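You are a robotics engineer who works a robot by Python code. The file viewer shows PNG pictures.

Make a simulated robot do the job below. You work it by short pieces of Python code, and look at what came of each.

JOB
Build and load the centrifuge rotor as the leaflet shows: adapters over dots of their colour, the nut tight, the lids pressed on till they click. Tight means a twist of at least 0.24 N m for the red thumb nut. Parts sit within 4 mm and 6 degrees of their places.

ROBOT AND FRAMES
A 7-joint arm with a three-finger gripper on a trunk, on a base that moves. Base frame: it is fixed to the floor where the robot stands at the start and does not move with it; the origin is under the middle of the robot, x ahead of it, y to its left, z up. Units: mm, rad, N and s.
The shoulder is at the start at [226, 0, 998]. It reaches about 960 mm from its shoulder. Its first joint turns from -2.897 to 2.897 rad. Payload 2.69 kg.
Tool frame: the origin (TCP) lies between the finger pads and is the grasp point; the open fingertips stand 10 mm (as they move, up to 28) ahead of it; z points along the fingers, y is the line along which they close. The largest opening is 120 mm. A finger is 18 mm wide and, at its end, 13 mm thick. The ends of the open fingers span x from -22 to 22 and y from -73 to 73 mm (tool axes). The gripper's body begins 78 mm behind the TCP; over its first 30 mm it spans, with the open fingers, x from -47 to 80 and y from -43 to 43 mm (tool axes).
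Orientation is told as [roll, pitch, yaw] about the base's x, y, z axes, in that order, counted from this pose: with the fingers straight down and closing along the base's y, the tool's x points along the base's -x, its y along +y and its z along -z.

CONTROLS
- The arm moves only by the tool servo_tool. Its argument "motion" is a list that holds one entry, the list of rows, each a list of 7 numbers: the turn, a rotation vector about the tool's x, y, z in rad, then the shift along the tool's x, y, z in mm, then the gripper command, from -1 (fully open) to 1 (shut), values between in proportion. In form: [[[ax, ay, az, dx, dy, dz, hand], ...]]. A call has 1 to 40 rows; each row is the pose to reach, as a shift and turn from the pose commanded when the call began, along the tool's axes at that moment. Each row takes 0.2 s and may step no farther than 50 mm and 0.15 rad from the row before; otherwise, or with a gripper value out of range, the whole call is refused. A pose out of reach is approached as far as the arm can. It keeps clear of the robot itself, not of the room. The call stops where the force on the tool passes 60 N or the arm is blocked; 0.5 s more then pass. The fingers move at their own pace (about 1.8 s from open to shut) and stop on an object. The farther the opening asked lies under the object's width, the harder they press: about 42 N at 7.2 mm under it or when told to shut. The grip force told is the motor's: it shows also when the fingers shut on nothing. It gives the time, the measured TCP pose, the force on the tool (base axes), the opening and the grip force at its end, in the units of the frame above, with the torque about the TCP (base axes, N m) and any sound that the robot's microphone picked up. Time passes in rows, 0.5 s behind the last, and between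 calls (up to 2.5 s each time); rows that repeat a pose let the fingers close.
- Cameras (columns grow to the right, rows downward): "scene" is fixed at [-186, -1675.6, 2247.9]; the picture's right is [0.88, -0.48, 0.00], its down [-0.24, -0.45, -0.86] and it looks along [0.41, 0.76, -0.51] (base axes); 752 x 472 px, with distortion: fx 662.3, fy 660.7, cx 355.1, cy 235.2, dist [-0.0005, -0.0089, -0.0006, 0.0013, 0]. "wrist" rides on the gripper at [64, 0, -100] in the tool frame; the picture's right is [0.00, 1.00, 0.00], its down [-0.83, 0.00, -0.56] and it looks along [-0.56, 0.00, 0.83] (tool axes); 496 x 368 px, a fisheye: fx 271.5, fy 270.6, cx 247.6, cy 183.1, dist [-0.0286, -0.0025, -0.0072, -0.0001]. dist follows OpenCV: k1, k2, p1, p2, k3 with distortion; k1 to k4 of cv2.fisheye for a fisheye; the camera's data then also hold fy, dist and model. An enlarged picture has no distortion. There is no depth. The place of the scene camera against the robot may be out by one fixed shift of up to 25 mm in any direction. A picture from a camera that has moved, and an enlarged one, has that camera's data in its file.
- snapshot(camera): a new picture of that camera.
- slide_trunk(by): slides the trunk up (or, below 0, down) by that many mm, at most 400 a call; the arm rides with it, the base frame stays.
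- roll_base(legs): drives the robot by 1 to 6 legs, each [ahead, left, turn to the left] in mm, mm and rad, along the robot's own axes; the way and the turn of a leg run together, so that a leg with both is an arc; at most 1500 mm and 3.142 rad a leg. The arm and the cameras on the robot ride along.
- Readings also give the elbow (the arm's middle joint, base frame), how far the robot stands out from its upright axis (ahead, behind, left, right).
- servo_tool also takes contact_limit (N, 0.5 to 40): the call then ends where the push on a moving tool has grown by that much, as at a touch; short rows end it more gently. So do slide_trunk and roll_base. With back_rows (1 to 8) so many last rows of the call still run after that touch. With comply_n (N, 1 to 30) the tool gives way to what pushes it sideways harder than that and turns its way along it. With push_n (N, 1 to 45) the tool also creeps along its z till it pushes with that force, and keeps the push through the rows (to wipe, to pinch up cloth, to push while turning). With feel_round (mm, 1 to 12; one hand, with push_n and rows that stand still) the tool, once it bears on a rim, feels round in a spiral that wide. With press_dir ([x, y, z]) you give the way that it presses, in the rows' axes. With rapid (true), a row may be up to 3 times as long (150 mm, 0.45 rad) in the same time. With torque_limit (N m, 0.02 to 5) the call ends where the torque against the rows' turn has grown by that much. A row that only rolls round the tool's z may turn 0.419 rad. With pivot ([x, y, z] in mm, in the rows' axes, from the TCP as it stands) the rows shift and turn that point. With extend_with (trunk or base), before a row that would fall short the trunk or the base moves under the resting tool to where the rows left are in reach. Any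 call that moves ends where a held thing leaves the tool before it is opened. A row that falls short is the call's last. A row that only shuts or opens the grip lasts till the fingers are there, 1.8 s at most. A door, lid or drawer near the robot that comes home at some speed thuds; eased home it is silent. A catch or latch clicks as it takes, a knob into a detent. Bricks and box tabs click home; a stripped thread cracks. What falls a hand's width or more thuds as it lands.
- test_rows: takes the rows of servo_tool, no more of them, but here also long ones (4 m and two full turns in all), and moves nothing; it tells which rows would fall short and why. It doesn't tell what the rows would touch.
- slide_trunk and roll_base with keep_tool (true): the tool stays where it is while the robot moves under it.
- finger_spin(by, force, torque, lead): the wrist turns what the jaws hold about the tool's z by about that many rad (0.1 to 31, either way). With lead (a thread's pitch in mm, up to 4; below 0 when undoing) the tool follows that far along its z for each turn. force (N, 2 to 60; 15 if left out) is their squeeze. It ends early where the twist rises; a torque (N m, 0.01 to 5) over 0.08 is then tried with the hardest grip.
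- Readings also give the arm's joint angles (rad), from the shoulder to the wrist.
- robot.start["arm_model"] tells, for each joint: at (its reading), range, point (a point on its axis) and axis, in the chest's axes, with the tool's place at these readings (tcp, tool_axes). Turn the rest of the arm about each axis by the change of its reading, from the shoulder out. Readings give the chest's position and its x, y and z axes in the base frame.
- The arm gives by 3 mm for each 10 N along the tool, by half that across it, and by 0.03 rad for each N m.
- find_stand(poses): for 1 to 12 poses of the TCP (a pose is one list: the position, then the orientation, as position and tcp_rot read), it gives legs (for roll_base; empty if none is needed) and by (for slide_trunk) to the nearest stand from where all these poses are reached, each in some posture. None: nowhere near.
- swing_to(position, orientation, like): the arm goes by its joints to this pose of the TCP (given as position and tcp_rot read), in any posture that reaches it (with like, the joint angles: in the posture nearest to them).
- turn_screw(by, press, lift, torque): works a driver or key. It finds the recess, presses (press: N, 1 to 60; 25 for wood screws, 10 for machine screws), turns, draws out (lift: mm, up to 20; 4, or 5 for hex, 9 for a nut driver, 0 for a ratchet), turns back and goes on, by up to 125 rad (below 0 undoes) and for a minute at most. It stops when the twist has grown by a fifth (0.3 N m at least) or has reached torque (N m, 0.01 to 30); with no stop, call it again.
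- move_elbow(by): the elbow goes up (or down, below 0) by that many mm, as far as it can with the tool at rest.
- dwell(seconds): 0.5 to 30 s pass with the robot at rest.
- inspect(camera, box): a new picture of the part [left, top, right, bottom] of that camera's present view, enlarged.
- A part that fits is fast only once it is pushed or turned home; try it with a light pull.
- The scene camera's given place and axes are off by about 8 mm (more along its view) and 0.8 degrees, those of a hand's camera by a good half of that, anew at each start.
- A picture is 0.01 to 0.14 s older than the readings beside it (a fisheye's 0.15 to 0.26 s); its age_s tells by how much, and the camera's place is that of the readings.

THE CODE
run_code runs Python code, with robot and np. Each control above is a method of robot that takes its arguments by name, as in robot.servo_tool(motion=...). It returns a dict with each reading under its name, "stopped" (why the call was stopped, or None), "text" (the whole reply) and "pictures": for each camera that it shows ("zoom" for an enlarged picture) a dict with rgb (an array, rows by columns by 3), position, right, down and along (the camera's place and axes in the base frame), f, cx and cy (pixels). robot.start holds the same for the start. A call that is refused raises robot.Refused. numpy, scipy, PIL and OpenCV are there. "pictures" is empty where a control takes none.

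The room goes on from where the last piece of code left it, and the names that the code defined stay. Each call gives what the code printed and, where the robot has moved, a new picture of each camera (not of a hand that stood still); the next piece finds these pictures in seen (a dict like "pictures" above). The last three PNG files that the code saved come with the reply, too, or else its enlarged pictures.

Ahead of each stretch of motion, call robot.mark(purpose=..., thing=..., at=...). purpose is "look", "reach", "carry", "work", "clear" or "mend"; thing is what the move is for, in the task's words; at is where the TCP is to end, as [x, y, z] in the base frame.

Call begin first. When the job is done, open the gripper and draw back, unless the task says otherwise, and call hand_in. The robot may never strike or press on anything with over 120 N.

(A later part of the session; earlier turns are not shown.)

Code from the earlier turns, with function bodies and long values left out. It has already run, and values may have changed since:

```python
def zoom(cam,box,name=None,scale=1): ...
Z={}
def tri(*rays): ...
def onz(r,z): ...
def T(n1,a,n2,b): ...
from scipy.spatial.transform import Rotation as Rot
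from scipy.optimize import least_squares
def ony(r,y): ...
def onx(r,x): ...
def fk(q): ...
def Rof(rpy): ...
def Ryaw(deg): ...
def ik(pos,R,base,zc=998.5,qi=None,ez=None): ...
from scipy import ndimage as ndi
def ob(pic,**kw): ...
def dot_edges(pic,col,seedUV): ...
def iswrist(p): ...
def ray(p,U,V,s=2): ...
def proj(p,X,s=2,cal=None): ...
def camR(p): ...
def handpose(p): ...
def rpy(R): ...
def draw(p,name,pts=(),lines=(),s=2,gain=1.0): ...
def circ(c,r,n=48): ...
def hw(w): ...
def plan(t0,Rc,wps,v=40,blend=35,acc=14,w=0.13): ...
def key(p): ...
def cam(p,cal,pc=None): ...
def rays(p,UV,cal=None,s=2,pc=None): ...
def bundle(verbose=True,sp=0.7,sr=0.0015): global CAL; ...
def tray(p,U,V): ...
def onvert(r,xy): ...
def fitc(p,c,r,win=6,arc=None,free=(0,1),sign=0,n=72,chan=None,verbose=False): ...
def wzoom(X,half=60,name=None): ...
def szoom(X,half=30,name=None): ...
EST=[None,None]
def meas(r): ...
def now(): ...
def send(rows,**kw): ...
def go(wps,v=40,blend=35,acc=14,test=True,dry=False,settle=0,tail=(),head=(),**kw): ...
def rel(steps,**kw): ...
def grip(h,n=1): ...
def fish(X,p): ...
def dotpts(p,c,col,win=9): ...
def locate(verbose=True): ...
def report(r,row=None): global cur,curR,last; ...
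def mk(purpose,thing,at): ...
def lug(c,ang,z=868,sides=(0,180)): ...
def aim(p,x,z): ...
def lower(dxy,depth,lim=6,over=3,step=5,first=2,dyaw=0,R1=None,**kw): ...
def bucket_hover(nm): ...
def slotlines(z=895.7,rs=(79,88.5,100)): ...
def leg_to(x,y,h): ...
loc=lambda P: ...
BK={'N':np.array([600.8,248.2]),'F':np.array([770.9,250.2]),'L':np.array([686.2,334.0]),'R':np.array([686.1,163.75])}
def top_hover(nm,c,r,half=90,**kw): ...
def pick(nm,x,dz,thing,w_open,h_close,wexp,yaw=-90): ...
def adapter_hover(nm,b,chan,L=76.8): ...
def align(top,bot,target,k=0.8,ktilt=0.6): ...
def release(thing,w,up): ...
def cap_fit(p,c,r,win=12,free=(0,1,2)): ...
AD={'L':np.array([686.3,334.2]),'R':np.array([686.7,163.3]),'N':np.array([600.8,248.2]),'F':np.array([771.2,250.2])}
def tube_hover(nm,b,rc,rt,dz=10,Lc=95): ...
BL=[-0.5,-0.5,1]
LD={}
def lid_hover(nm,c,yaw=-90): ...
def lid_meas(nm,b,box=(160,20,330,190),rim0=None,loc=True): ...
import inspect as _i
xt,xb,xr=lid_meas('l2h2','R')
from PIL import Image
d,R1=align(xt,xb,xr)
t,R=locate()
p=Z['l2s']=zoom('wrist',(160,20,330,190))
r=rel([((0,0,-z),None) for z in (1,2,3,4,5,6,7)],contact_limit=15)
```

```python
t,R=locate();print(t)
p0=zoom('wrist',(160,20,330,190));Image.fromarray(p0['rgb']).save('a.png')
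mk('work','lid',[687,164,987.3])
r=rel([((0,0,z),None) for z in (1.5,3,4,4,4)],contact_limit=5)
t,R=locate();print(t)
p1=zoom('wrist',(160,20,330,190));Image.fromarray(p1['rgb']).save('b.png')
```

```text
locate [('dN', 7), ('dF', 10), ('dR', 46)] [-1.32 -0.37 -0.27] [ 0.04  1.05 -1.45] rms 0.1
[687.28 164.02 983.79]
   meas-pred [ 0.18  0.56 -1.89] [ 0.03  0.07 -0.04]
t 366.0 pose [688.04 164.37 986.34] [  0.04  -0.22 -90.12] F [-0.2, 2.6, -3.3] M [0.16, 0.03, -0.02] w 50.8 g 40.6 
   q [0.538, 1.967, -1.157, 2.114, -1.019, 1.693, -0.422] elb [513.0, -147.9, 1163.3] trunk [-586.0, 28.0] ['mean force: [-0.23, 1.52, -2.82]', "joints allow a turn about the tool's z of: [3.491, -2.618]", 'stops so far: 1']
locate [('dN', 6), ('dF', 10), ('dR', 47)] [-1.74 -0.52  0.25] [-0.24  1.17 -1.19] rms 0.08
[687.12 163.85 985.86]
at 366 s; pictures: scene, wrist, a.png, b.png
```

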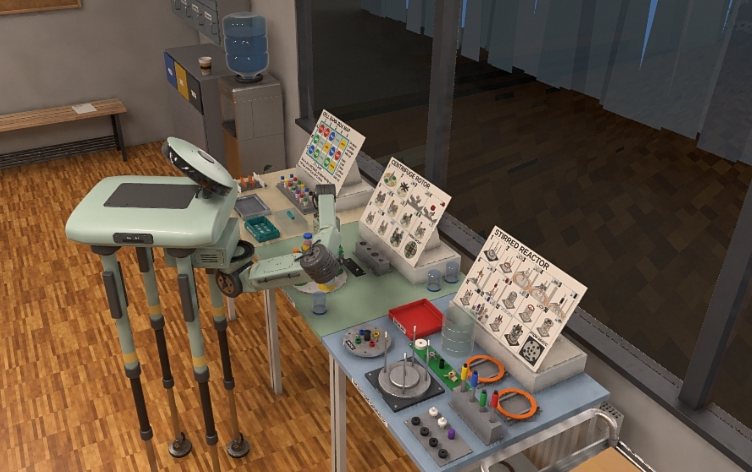

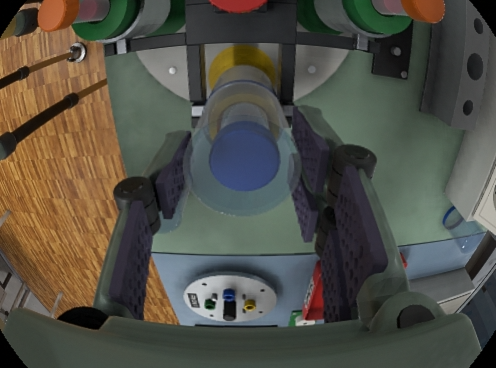

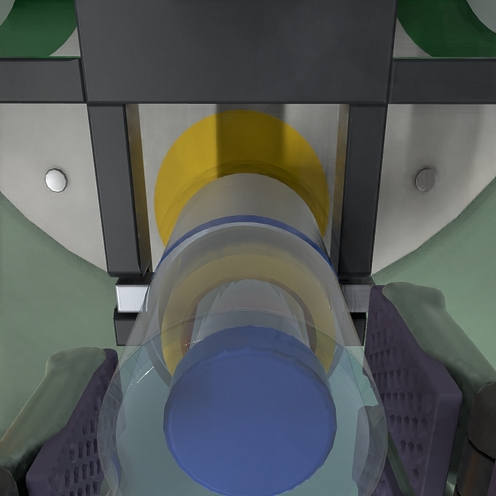

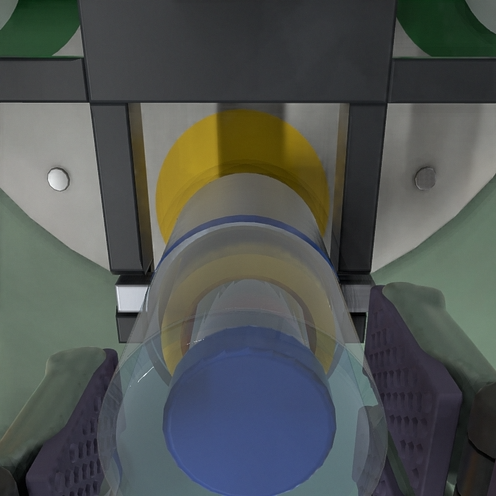

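```python
mk('work','lid',[687,163.8,982.5])
r=rel([((-0.3,-0.3,-z),None) for z in (2,4,4)])
x0,y0=release('lid',62,1018)
c=LD[1];print(c)
mk('reach','lid',[c[0],c[1],930])
go([((x0,y0,1030),Ryaw(-90),None),((c[0]+12,c[1]+15,1015),Ryaw(-90),None),((c[0],c[1],930),Ryaw(-90),None)],v=35,blend=18,settle=2)
xb,xt=lid_hover('l1',c)
```

```text
meas-pred [-1.61  0.44  1.75] [ 0.14 -0.08  0.04]
t 366.7 pose [686.93 164.29 983.21] [  0.08  -0.15 -90.1 ] F [0.1, 0.5, 0.6] M [0.12, 0.0, 0.03] w 50.8 g 40.4 
   q [0.539, 1.963, -1.159, 2.121, -1.023, 1.688, -0.421] elb [513.9, -143.1, 1157.9] trunk [-586.0, 28.0] ["joints allow a turn about the tool's z of: [3.491, -2.618]", 'stops so far: 1']
   meas-pred [-0.84 -0.7  -0.57] [ 0.   -0.01 -0.  ]
t 367.5 pose [686.51 163.94 982.93] [  0.09  -0.15 -90.1 ] F [0.2, -0.7, 0.0] M [-0.02, -0.01, 0.02] w 61.5 g 0.0 
   q [0.541, 1.963, -1.161, 2.124, -1.025, 1.688, -0.421] elb [513.5, -146.1, 1158.8] trunk [-586.0, 28.0] ['mean force: [0.32, 0.47, 0.29]', "joints allow a turn about the tool's z of: [3.491, -2.618]", 'stops so far: 1']
[600.22  56.35]
   meas-pred [ 0.8  -1.55 -0.15] [-0.12 -0.18  0.31]
t 370.0 pose [600.85  55.11 929.88] [  0.14  -0.09 -89.75] F [1.0, -0.4, -0.1] M [-0.01, -0.05, 0.0] w 61.5 g 0.1 
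   q [0.984, 1.772, -1.094, 2.428, -1.079, 1.716, -0.597] elb [377.2, -219.8, 1097.5] trunk [-586.0, 28.0] ['mean force: [0.05, 0.06, -0.73]', "joints allow a turn about the tool's z of: [3.84, -2.443]", 'stops so far: 1']
fit [602.34  55.11 819.5   26.15] inl 36 / 36 rms 0.11
fit [602.36  54.97 886.5   26.  ] inl 66 / 66 rms 0.07
hand [602.33  54.8  929.7 ]
at 370 s; pictures: scene, wrist, a.png
```

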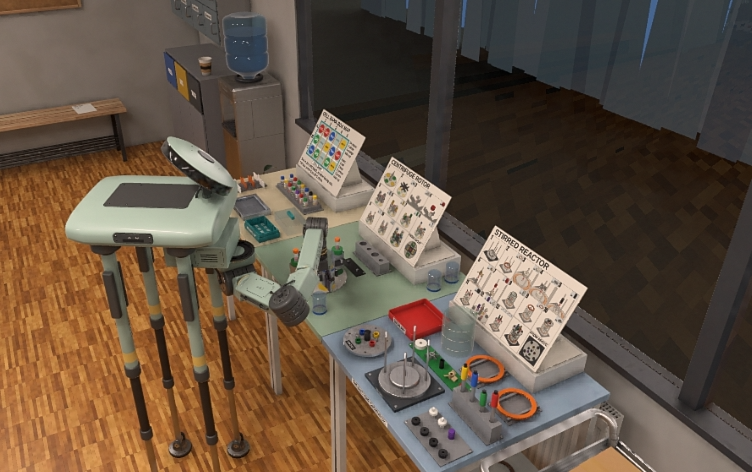

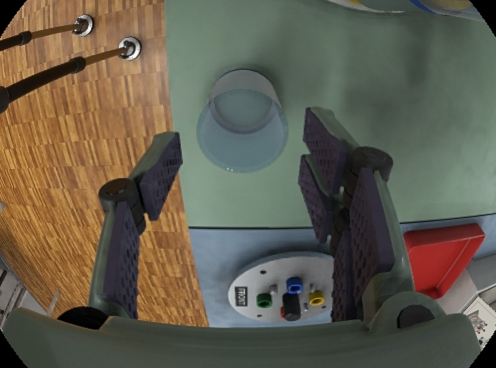

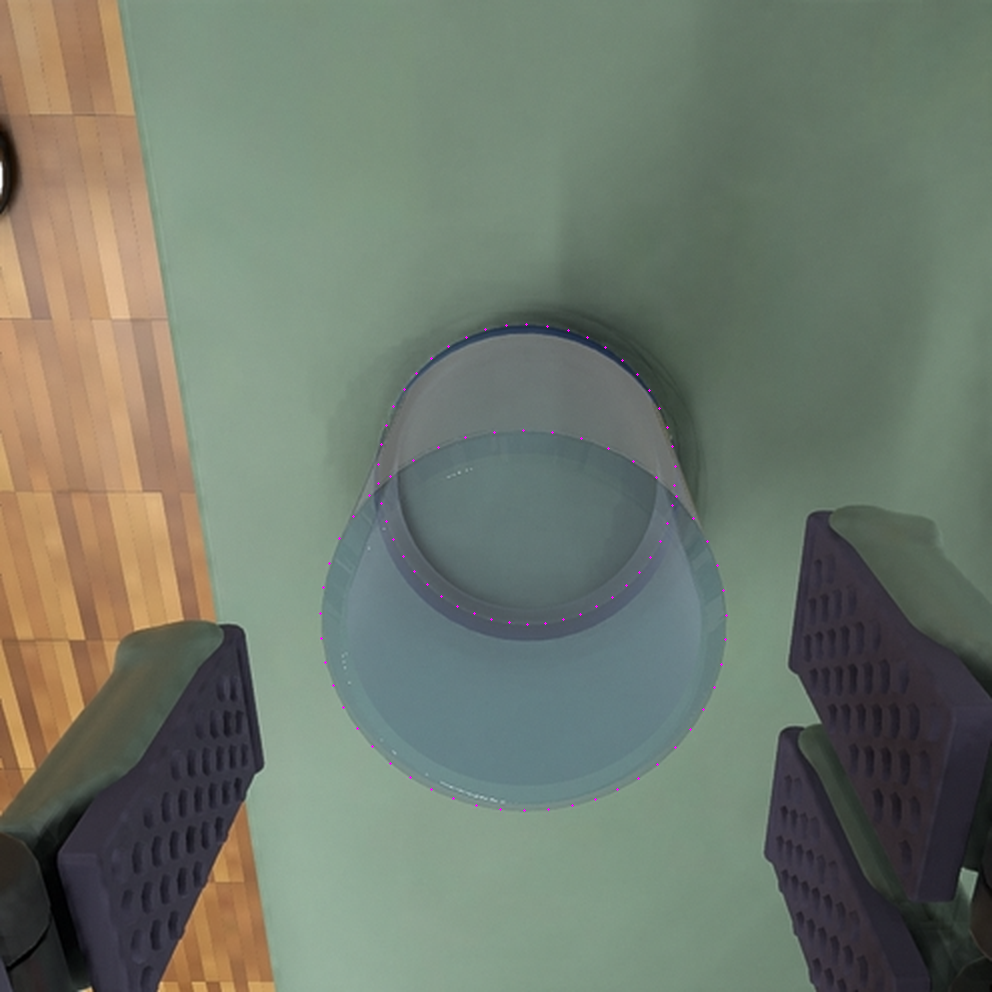

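```python
pick('l1',xt,4.5,'lid',61,1,51)
ZL=EST[0][2]-819.5;print('ZL',ZL)
x0,y0=EST[0][:2];b=BK['N']
zh=977.5+ZL
mk('carry','lid',[b[0],b[1],zh])
go([((x0,y0,960),Ryaw(-90),None),((b[0],b[1]-85,zh+6),Ryaw(-90),None),((b[0],b[1],zh+1),Ryaw(-90),None)],v=38,blend=30,settle=2)
xt,xb,xr=lid_meas('l1h','N')
```

```text
grip at [600.88  55.25 891.18]
   meas-pred [-0.04  0.05  1.34] [-0.06 -0.09 -0.12]
t 372.6 pose [600.85  55.29 892.25] [  0.07  -0.05 -90.1 ] F [-0.9, -0.7, -0.4] M [0.01, -0.01, 0.01] w 50.6 g 39.8 
   q [0.988, 1.731, -1.197, 2.477, -1.18, 1.669, -0.581] elb [377.5, -223.6, 1080.6] trunk [-586.0, 28.0] ['mean force: [0.28, 0.11, 0.1]', "joints allow a turn about the tool's z of: [3.665, -2.443]", 'stops so far: 1']
ZL 72.7497970736863
   meas-pred [-0.09 -0.83 -1.38] [ 0.04  0.11 -0.24]
t 375.3 pose [ 600.73  247.54 1050.14] [ -0.09   0.03 -90.19] F [0.6, 0.2, 0.2] M [0.02, 0.03, 0.0] w 50.6 g 39.9 
   q [0.337, 2.028, -0.925, 2.154, -0.819, 1.782, -0.061] elb [551.1, -94.9, 1187.8] trunk [-586.0, 28.0] ['mean force: [0.48, 0.18, -0.95]', "joints allow a turn about the tool's z of: [3.142, -3.142]", 'stops so far: 1']
locate [('dN', 13), ('dL', 33), ('dR', 5)] [-0.67 -1.05 -0.27] [-1.28  1.11 -1.29] rms 0.5
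fit [ 600.89  247.23 1044.13   26.  ] inl 100 / 120 rms 0.09
fit [600.67 247.49 977.13  26.15] inl 36 / 36 rms 0.07
fit [600.47 248.45 911.2   26.  ] inl 31 / 46 rms 0.09
hand [ 601.15  246.67 1050.14] [ -0.11  -0.1  -90.25]
at 375 s; pictures: scene, wrist, a.png
```

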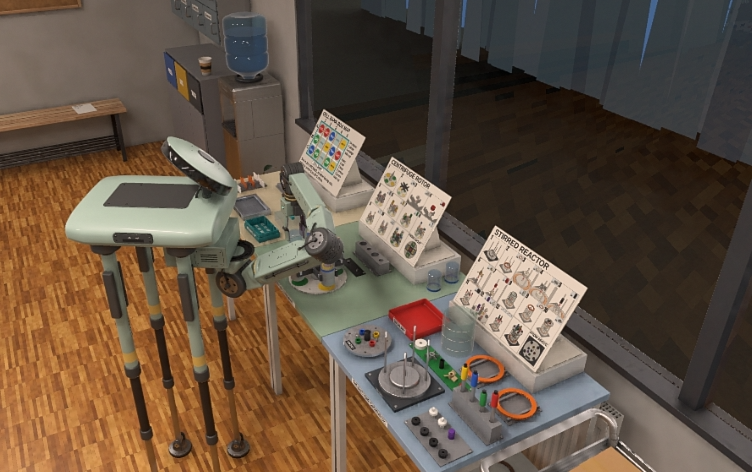

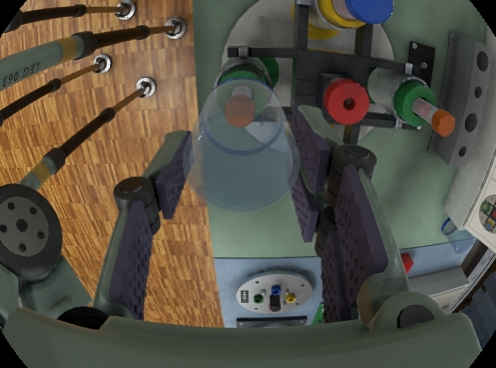

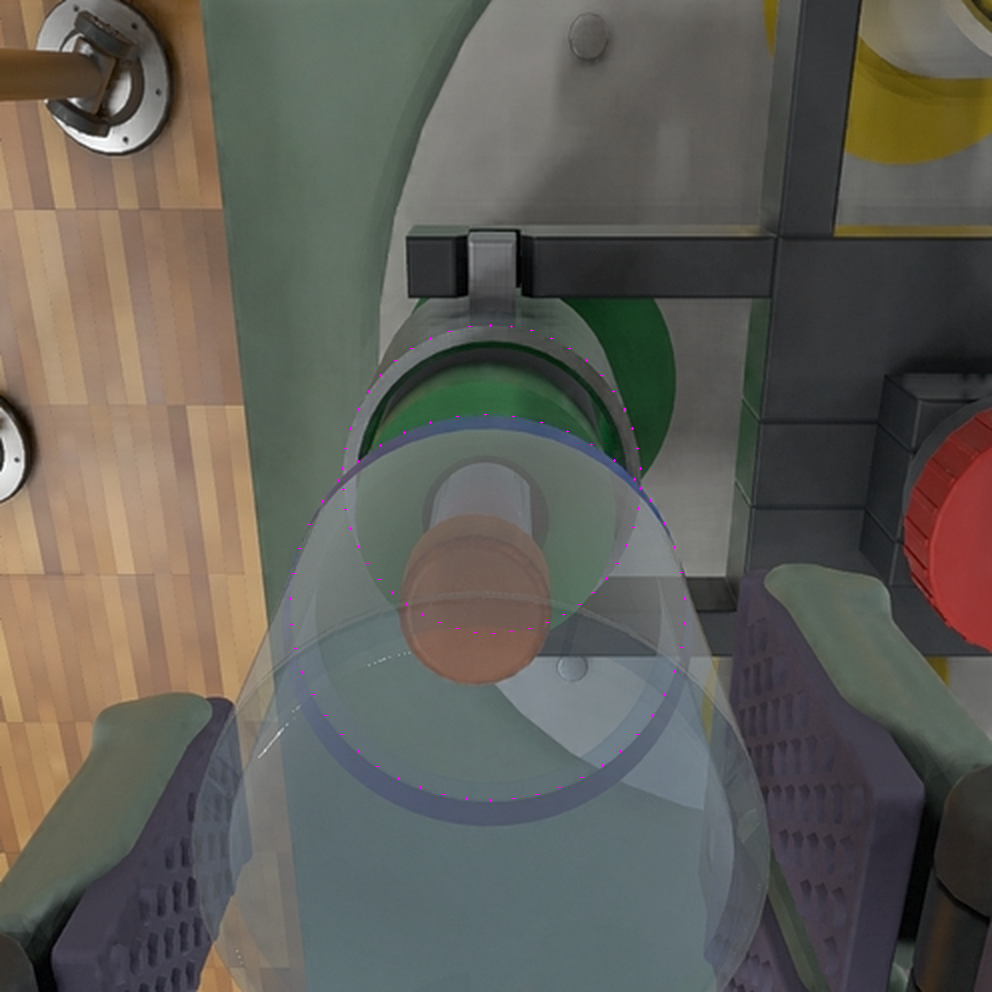

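```python
d,R1=align(xt,xb,xr)
mk('work','lid',[xr[0],xr[1],911.2+ZL])
r=lower(d,xb[2]-911.2,lim=13,over=7,R1=R1)
t,R=locate();print(t,rpy(R))
p0=zoom('wrist',(160,20,330,190));Image.fromarray(p0['rgb']).save('a.png')
```

```text
tilt deg 0.29 shift [-0.3   0.93]
t 378.5 pose [601.53 248.87 999.1 ] [ -0.14   0.1  -90.26] F [-0.5, -0.2, 0.1] M [-0.03, -0.01, -0.02] w 50.6 g 39.4 
   q [0.34, 1.981, -1.016, 2.258, -0.899, 1.691, -0.038] elb [556.9, -101.6, 1167.5] trunk [-587.0, 27.0] ["joints allow a turn about the tool's z of: [3.142, -3.142]", 'stops so far: 1', "stopped in row 14: the force on the tool changed by as much as was asked; the commanded pose now lies on the row's line, as far along as the tool got"]
went down 51.04305190752177 of 65.92725806248973
locate [('dL', 39)] [-2.22 -0.21  1.26] [ 0.17  0.64 -0.05] rms 0.18
[ 600.68  248.54 1000.16] [ -0.15   0.09 -90.22]
at 379 s; pictures: scene, wrist, a.png
```

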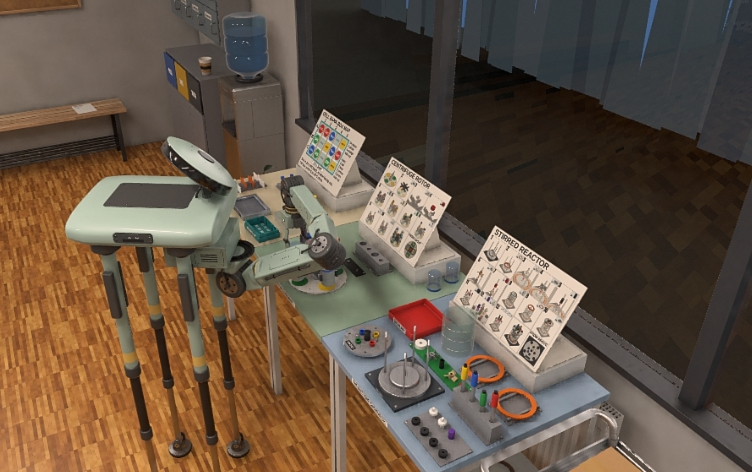

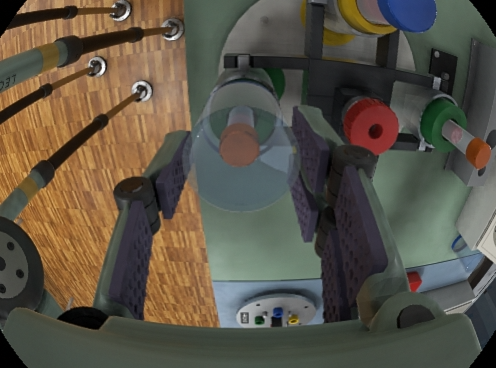

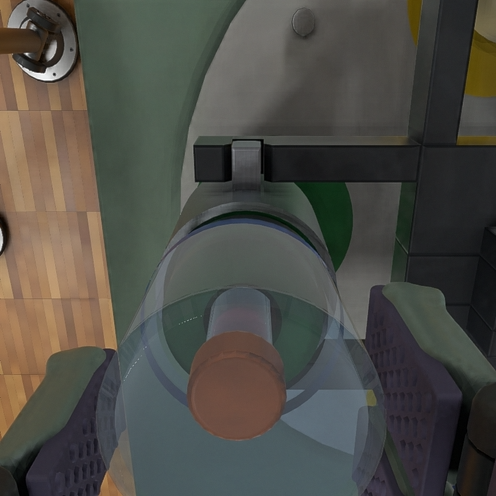

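```python
print(AD)
p=Z['l1c']=zoom('wrist',(185,50,295,160))
th,Rh=handpose(p);print(th)
Image.fromarray(np.clip(p['rgb']*1.4,0,255).astype('uint8')).resize((1400,1400),Image.LANCZOS).save('b.png')
xb2,_=fitc(p,[600.5,248.8,927.6],26.15,free=(0,1),verbose=True,win=4,arc=[(35,145)],chan=BL,sign=-1,n=120)
xr2,_=fitc(p,[600.5,248.4,911.2],26,free=(0,1),verbose=True,win=3,arc=[(40,140)],n=120,sign=-1)
draw(p,'a.png',lines=[circ(xb2[:3],xb2[3]),circ(xr2[:3],xr2[3]),circ([xr2[0],xr2[1],927.6],21.5)],gain=1.4)
```

```text
{'L': array([686.3, 334.2]), 'R': array([686.7, 163.3]), 'N': array([600.8, 248.2]), 'F': array([771.2, 250.2])}
[602.96 248.74 998.91]
fit [600.7  249.08 927.6   26.15] inl 12 / 36 rms 0.13
fit [600.51 248.18 911.2   26.  ] inl 21 / 33 rms 0.03
at 379 s; pictures: b.png, a.png
```

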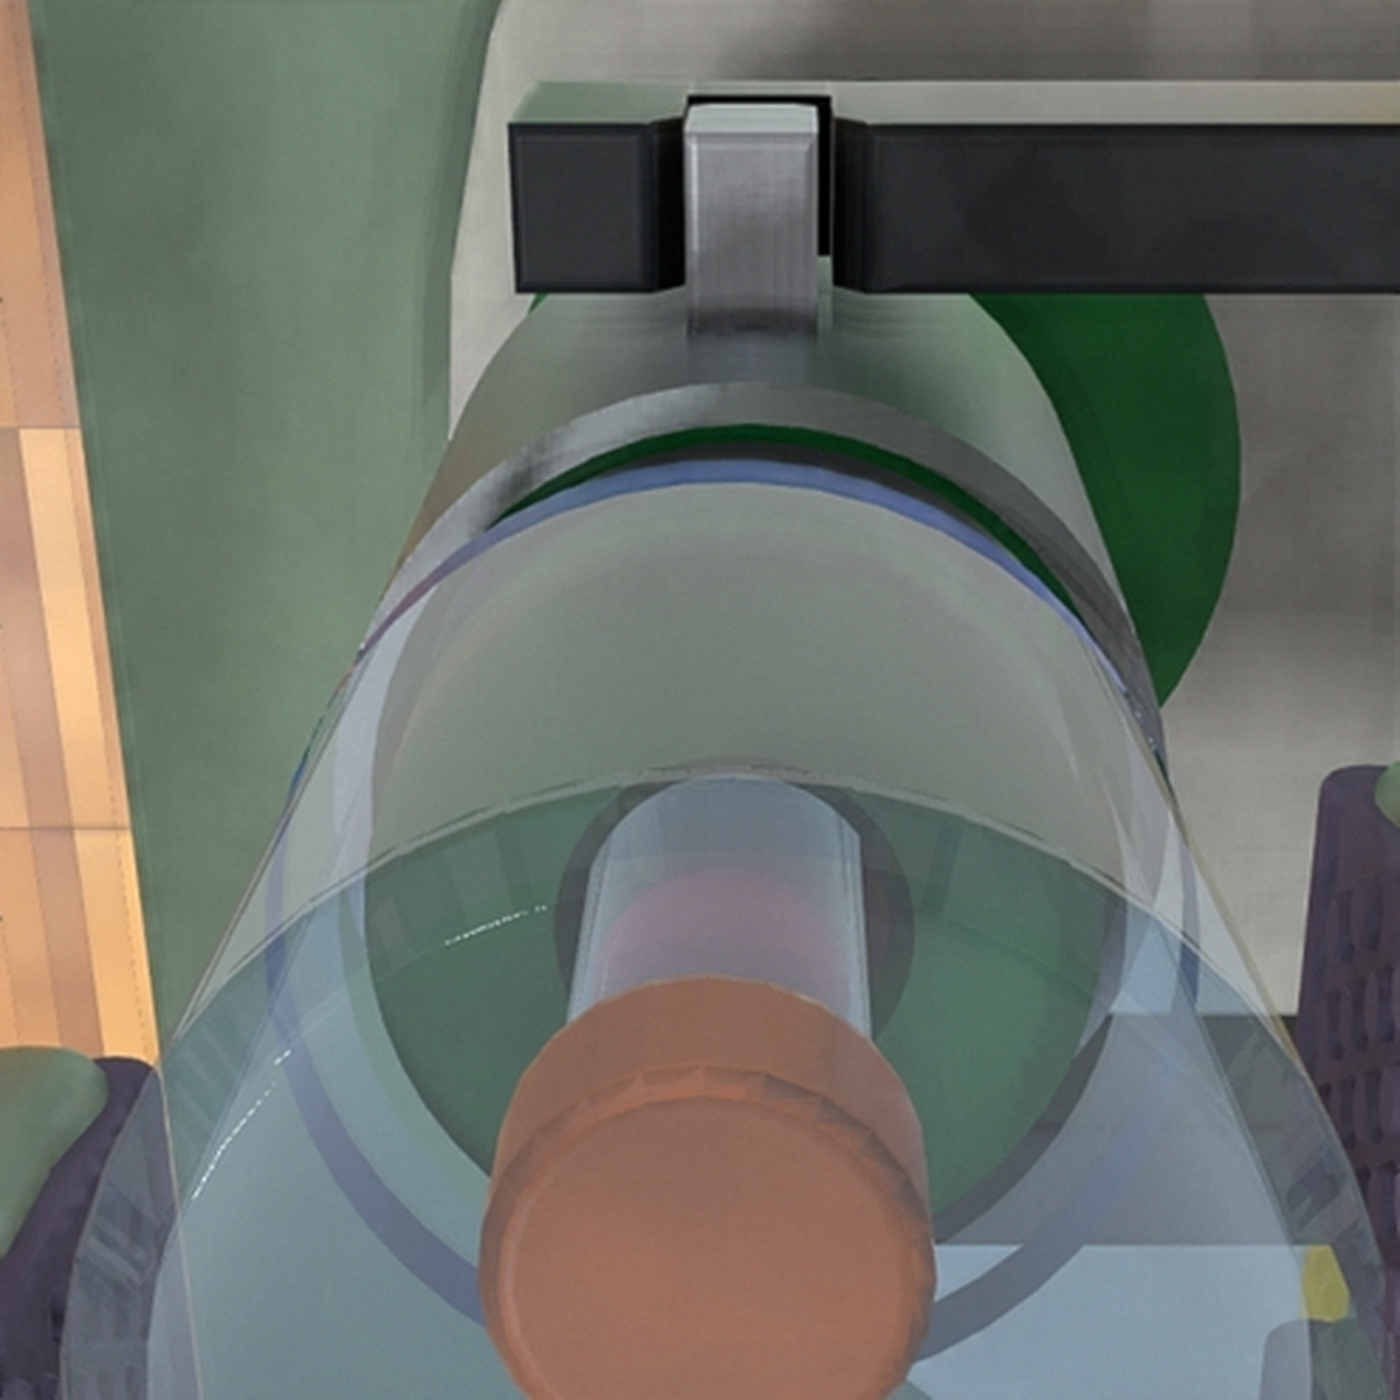

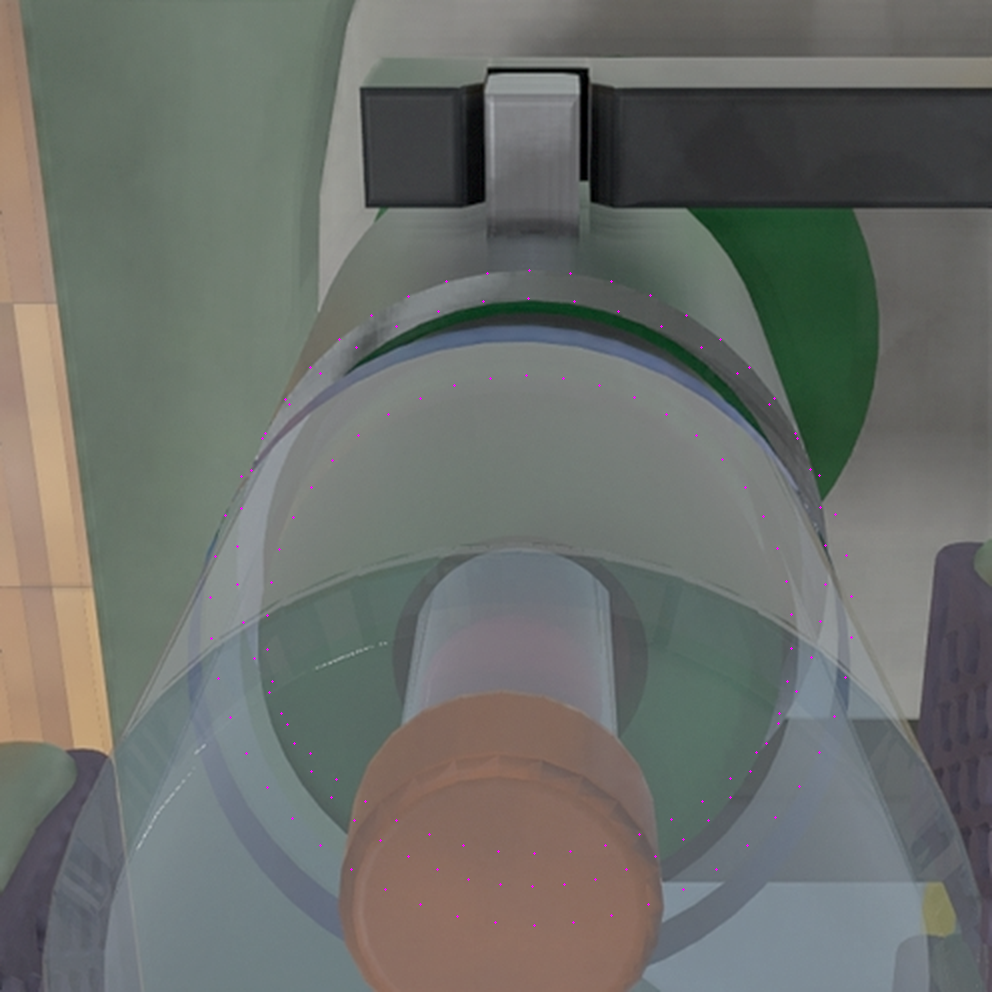

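```python
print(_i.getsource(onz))
for z in (927.6,):
    for uv in [(520,325),(189,680),(849,660),(262,640),(798,660),(393,660),(648,660),(300,793),(735,800)]:
        print(uv,onz(p,uv,z))
xb2,_=fitc(p,[599.8,247.3,927.6],26.15,free=(0,1),verbose=True,win=4,arc=[(45,135)],chan=BL,sign=-1,n=160)
xa2,_=fitc(p,[600,248,927.6],21.5,free=(0,1),verbose=True,win=5,arc=[(150,215),(-35,20)],n=160)
xa3,_=fitc(p,[600,248,927.6],21.5,free=(0,1,3),verbose=True,win=5,arc=[(150,215),(-35,20)],n=160)
pt=Z['l1ct']=zoom('wrist',[170,100,320,250]);tt,_=handpose(pt)
xt2,_=fitc(pt,[tt[0],tt[1],tt[2]-(ZL-67)],26,free=(0,1),win=8,n=120)
xt2,_=fitc(pt,xt2[:3],26,free=(0,1,2),verbose=True,win=3,n=120);print(xt2[:3]-tt, 'before', xt[:3]-np.array([601.15,246.67,1050.14]), xb[:3]-np.array([601.15,246.67,1050.14]), 'foot now',xb2[:3]-th)
draw(p,'a.png',lines=[circ(xb2[:3],xb2[3]),circ(xa2[:3],xa2[3])],gain=1.4)
```

```text
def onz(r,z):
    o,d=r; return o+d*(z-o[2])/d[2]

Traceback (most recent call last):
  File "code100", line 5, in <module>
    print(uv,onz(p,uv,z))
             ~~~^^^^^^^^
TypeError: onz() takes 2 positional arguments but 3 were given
at 379 s; pictures: none, as the robot has not moved
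```

```python
for z in (927.6,):
    for uv in [(520,325),(189,680),(849,660),(262,640),(798,660),(393,660),(648,660),(300,793),(735,800)]:
        try: print(uv,onz(ray(p,*uv),z))
        except TypeError: print(uv,onz(ray(p,uv),z))
xb2,_=fitc(p,[599.8,247.3,927.6],26.15,free=(0,1),verbose=True,win=4,arc=[(45,135)],chan=BL,sign=-1,n=160)
xa2,_=fitc(p,[600,248,927.6],21.5,free=(0,1),verbose=True,win=5,arc=[(150,215),(-35,20)],n=160)
xa3,_=fitc(p,[600,248,927.6],21.5,free=(0,1,3),verbose=True,win=5,arc=[(150,215),(-35,20)],n=160)
pt=Z['l1ct']=zoom('wrist',[170,100,320,250]);tt,_=handpose(pt)
xt2,_=fitc(pt,[tt[0],tt[1],tt[2]-(ZL-67)],26,free=(0,1),win=8,n=120)
xt2,_=fitc(pt,xt2[:3],26,free=(0,1,2),verbose=True,win=3,n=120);print(xt2[:3]-tt, 'before', xt[:3]-np.array([601.15,246.67,1050.14]), xb[:3]-np.array([601.15,246.67,1050.14]), 'foot now',xb2[:3]-th)
draw(p,'a.png',lines=[circ(xb2[:3],xb2[3]),circ(xa2[:3],xa2[3])],gain=1.4)
```

```text
(520, 325) [600.03 273.36 927.6 ]
(189, 680) [572.32 245.55 927.6 ]
(849, 660) [626.77 247.19 927.6 ]
(262, 640) [578.63 248.94 927.6 ]
(798, 660) [622.58 247.2  927.6 ]
(393, 660) [589.26 247.24 927.6 ]
(648, 660) [610.24 247.21 927.6 ]
(300, 793) [580.8  235.51 927.6 ]
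(735, 800) [617.93 234.82 927.6 ]
fit [599.7  247.16 927.6   26.15] inl 37 / 40 rms 0.03
fit [599.7  246.98 927.6   21.5 ] inl 39 / 52 rms 0.06
fit [599.71 247.16 927.6   21.58] inl 41 / 52 rms 0.06
fit [603.1  248.47 993.02  26.  ] inl 50 / 120 rms 0.12
[ 0.14 -0.27 -5.89] before [-0.26  0.56 -6.01] [ -0.48   0.82 -73.01] foot now [ -3.26  -1.58 -71.31]
at 379 s; pictures: a.png
```

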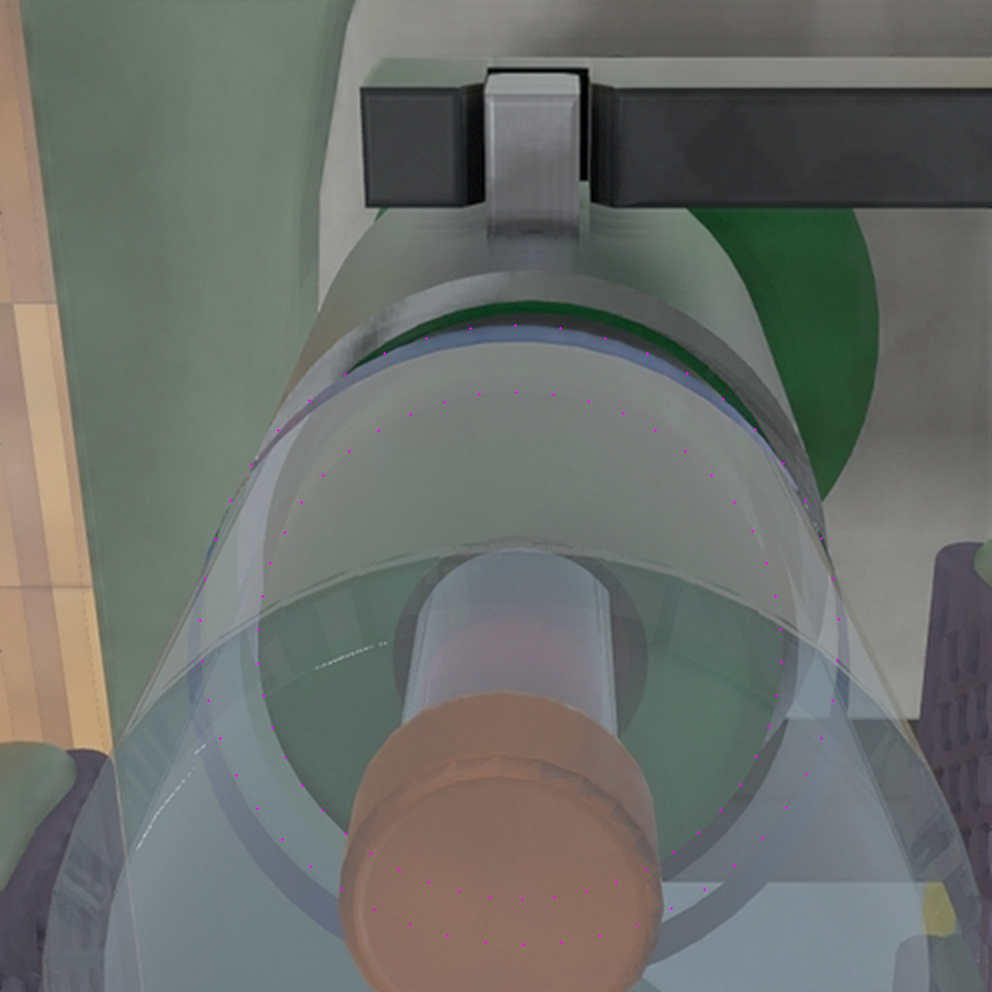

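```python
pa=Z['l1h'];pb=zoom('wrist',(160,20,330,190))
A=pa['rgb'].astype(float);B=pb['rgb'].astype(float)
Image.fromarray(np.clip(np.concatenate([A,B],1)*1.3,0,255).astype('uint8')).resize((1984,992),Image.LANCZOS).save('a.png')
pa=Z['l1ht'];pb=Z['l1ct']
A=pa['rgb'].astype(float);B=pb['rgb'].astype(float)
Image.fromarray(np.clip(np.concatenate([A,B],1)*1.3,0,255).astype('uint8')).resize((1984,992),Image.LANCZOS).save('b.png')
```

```text
at 379 s; pictures: a.png, b.png
```

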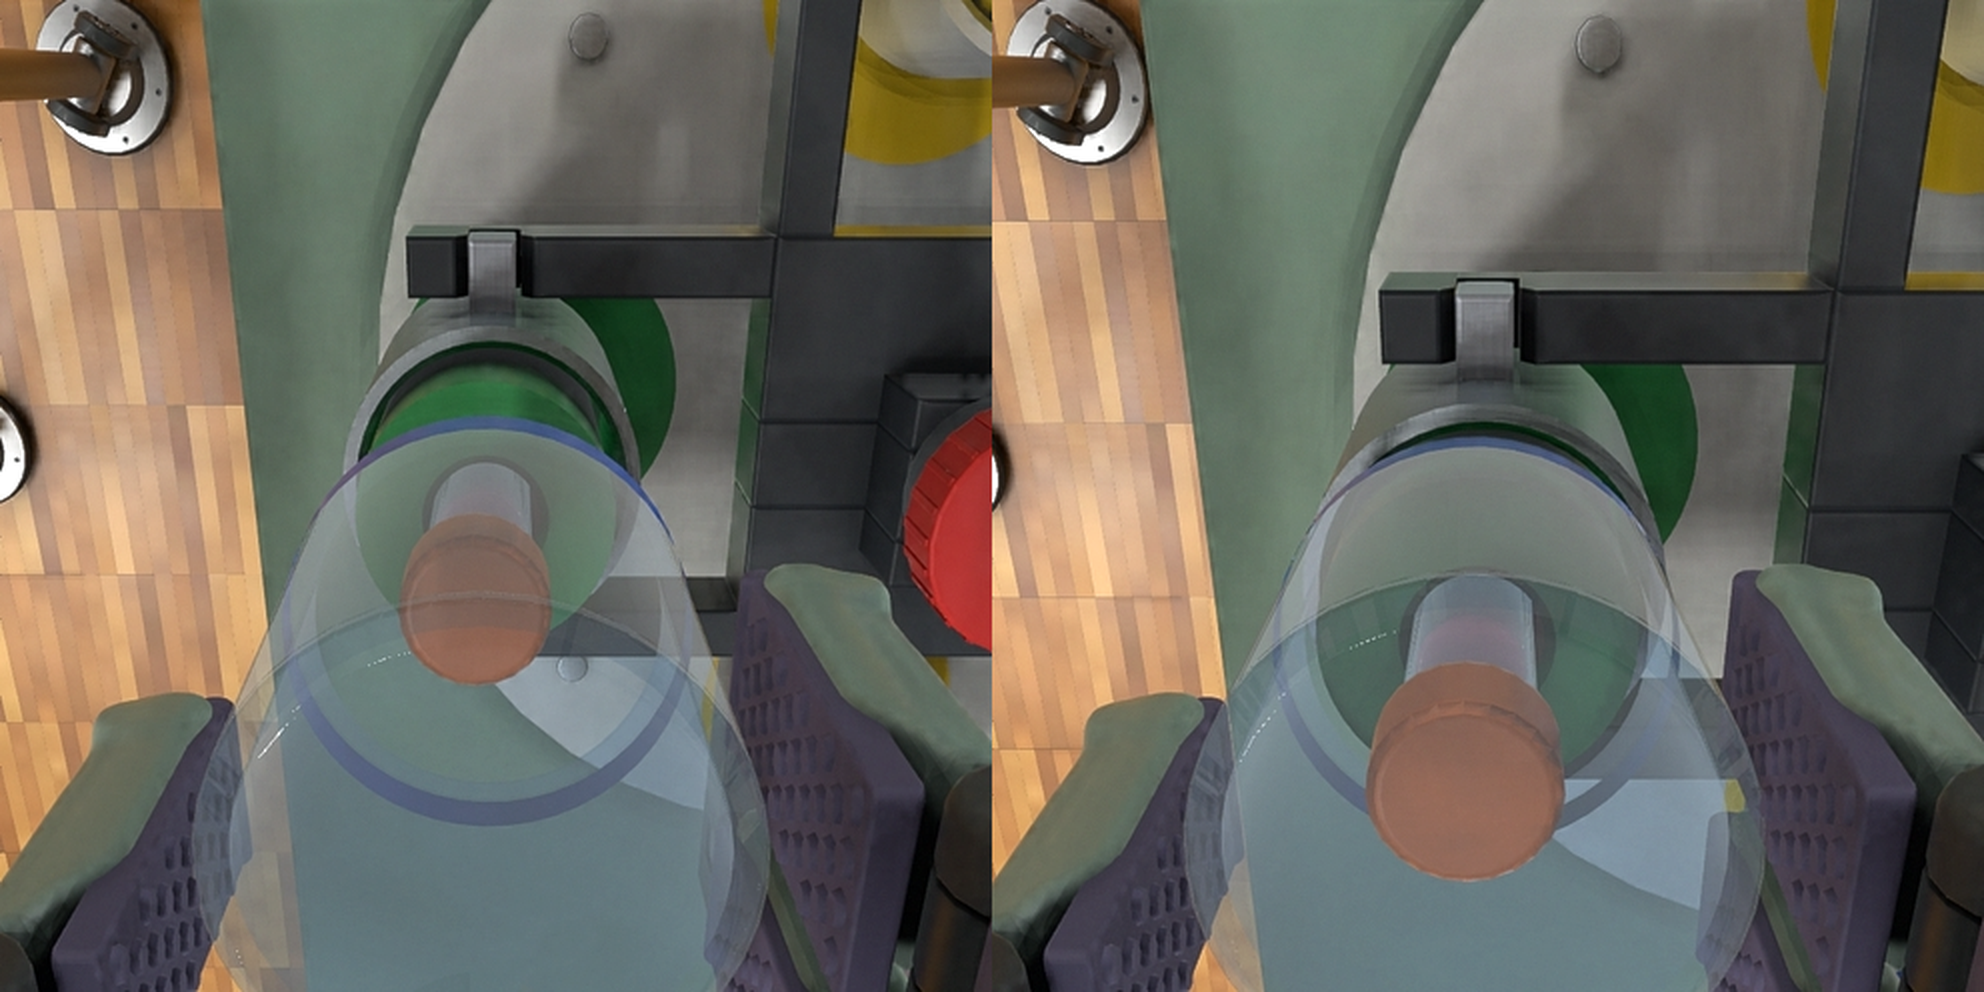

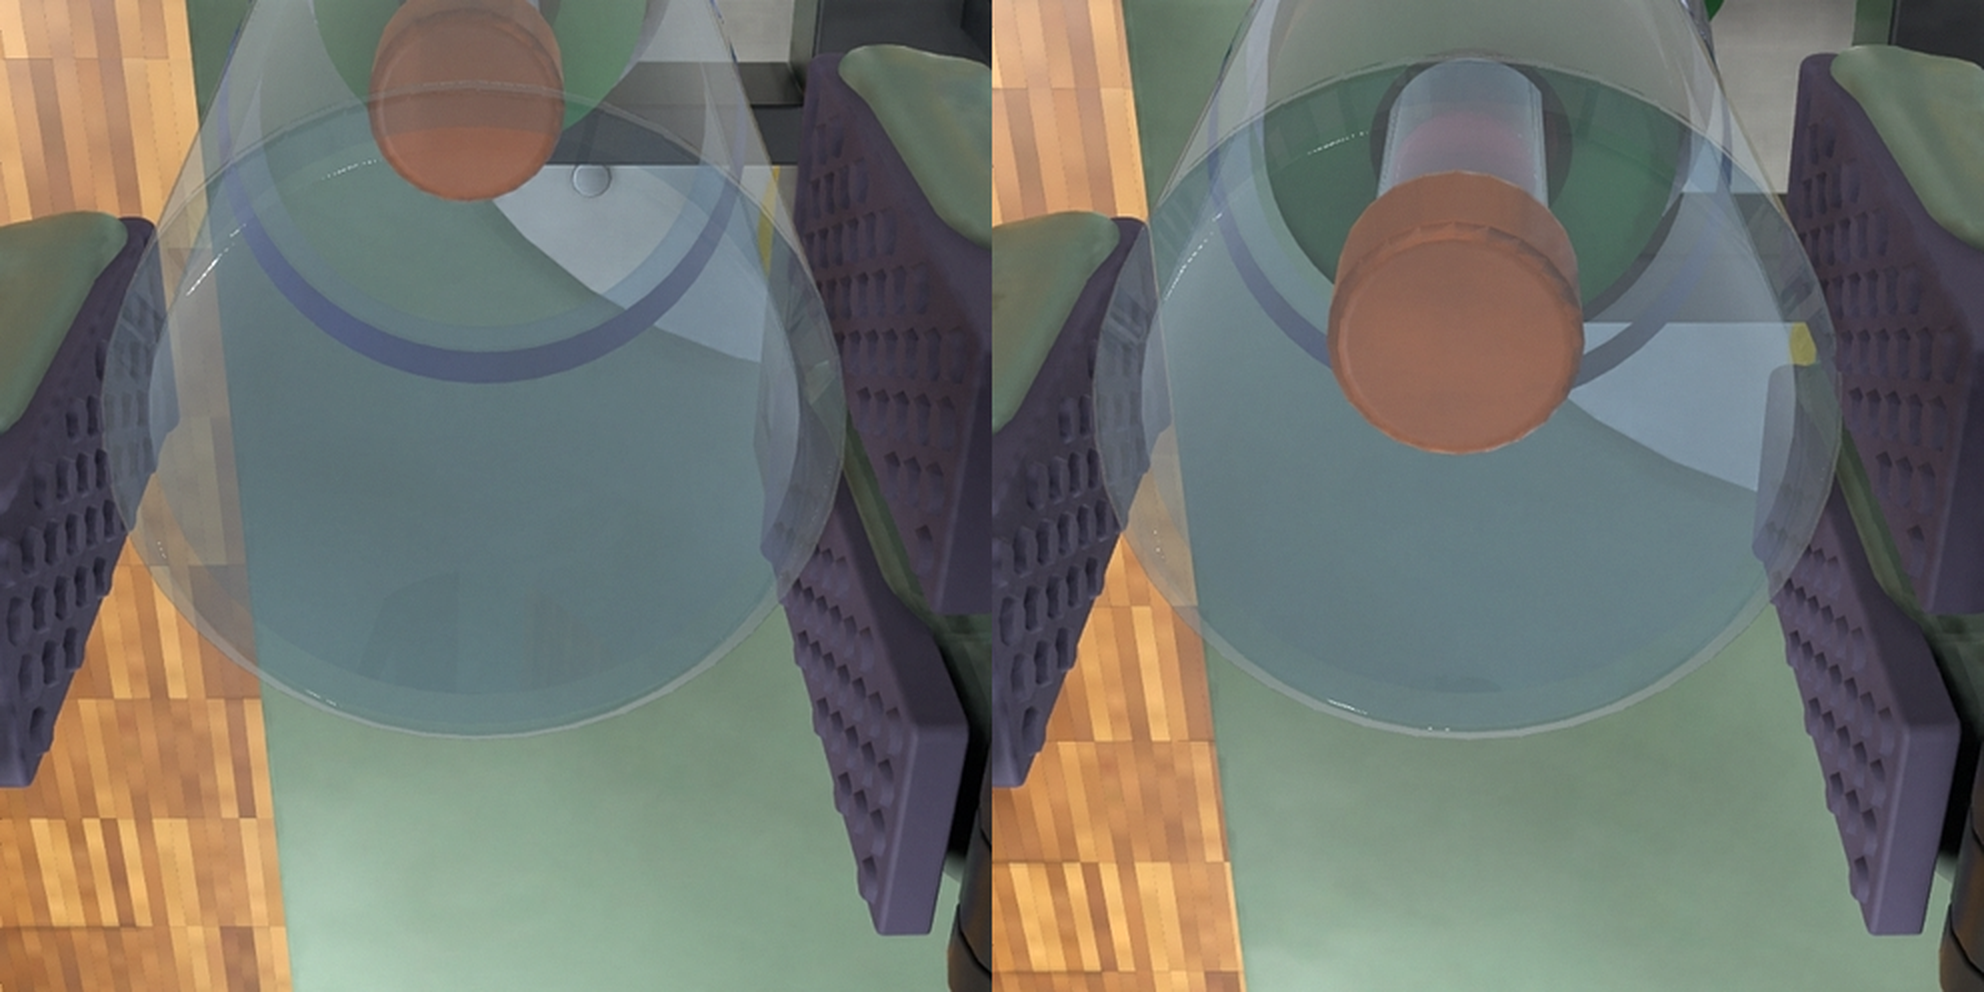

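```python
def edgepts(p,X,Tn,Nn,win,sign=0,chan=None):
    im=p['rgb'].astype(float)
    if chan is not None: im=(im@np.array(chan,float))[...,None]
    im=ndi.gaussian_filter(im,(0.7,0.7,0))
    uv=proj(p,X,1);tg=proj(p,X+0.1*Tn,1)-uv;nr=np.c_[tg[:,1],-tg[:,0]];nr/=np.linalg.norm(nr,axis=1)[:,None]
    nr*=np.sign(np.sum(nr*(proj(p,X+0.1*Nn,1)-uv),1))[:,None]
    ts=np.arange(-win,win+.01,0.25);S=uv[:,None]+nr[:,None]*ts[None,:,None]
    val=np.stack([ndi.map_coordinates(im[...,k],[S[...,1],S[...,0]],order=1,mode='nearest') for k in range(im.shape[2])],-1)
    g=np.gradient(val,axis=1);g=np.linalg.norm(g,axis=2) if sign==0 else sign*g.mean(2)
    g=ndi.gaussian_filter1d(g,1.5,axis=1);i=g.argmax(1);gm=g.max(1)
    ok=(i>0)&(i<len(ts)-1)&(gm>0.25*np.median(gm))&(uv[:,0]>3)&(uv[:,1]>3)&(uv[:,0]<im.shape[1]-4)&(uv[:,1]<im.shape[0]-4)
    return (uv+nr*ts[i][:,None])[ok]
def tcirc(c,ax,r,a):
    Rr=Rot.from_rotvec(np.cross([0,0,1],ax)).as_matrix();e=np.c_[np.cos(a),np.sin(a),0*a]@Rr.T;tn=np.c_[-np.sin(a),np.cos(a),0*a]@Rr.T
    return c+r*e,tn,e
def lidfit(pf,pt,top,foot,a0):
    y=np.r_[top[:3],(np.array(top[:2])-foot[:2])/67]
    def geo(y):
        ax=np.r_[y[3:5],np.sqrt(1-y[3]**2-y[4]**2)];return y[:3],y[:3]-67*ax,ax
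    for win in (6,4,2.5,2):
        T,F,ax=geo(y)
        e1=edgepts(pt,*tcirc(T,ax,26,np.linspace(0,2*np.pi,120,endpoint=False)),win)
        e2=edgepts(pf,*tcirc(F,ax,26.15,np.radians(np.linspace(a0-50,a0+50,50))),win,-1,BL)
        r1=rays(pt,e1,s=1);r2=rays(pf,e2,s=1)
        def f(y):
            T,F,ax=geo(y);out=[]
            for (o,d),c,r in((r1,T,26),(r2,F,26.15)):
                Q=o+d*(((c-o)@ax)/(d@ax))[:,None];out.append(np.linalg.norm(Q-c,axis=1)-r)
            return np.concatenate(out)
        s=least_squares(f,y,loss='cauchy',f_scale=0.2,x_scale=[1,1,1,.015,.015]);y=s.x
    res=f(y);inl=np.abs(res)<0.35;T,F,ax=geo(y)
    print('lid top',T,'foot',F,'lean deg',np.degrees(ax[:2]),'inl',inl.sum(),len(res),'rms',np.sqrt(np.mean(res[inl]**2)).round(3))
    return T,F,ax
T0,F0,ax0=lidfit(Z['l1h'],Z['l1ht'],xt,xb,90)
t,R=locate();pf=zoom('wrist',(160,20,330,190));pt=zoom('wrist',[170,100,320,250])
T,F,ax=lidfit(pf,pt,np.array([600.5,249.5,994]),np.array([599.7,247.1,927]),90)
print(t,T-t,F-t)
a=np.linspace(0,2*np.pi,72)
draw(pt,'a.png',lines=[tcirc(T,ax,26,a)[0]],gain=1.3)
draw(pf,'b.png',lines=[tcirc(F,ax,26.15,a)[0]],gain=1.3)
xa2,_=fitc(pf,[599.7,247,927.6],21.5,free=(0,1),verbose=True,win=3,arc=[(150,215),(-35,20)],n=160)
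xr2,_=fitc(pf,[600.5,248.4,911.2],26,free=(0,1),verbose=True,win=3,arc=[(40,140)],n=120,sign=-1)
xa0,_=fitc(Z['l1h'],[600.3,248,927.6],21.5,free=(0,1),verbose=True,win=3,arc=[(150,230),(-50,20)],n=160)
```

```text
lid top [ 600.93  247.19 1043.9 ] foot [600.65 247.47 976.9 ] lean deg [ 0.24 -0.24] inl 152 152 rms 0.101
locate [('dL', 36)] [-2.21 -0.2   1.26] [ 0.16  0.66 -0.04] rms 0.19
lid top [600.68 250.49 994.31] foot [599.73 246.96 927.41] lean deg [0.81 3.02] inl 159 159 rms 0.062
[ 600.69  248.55 1000.16] [-0.01  1.94 -5.85] [ -0.95  -1.6  -72.75]
fit [599.69 246.94 927.6   21.5 ] inl 37 / 52 rms 0.07
fit [600.49 248.2  911.2   26.  ] inl 22 / 33 rms 0.04
fit [599.53 247.5  927.6   21.5 ] inl 55 / 66 rms 0.13
at 379 s; pictures: a.png, b.png
```

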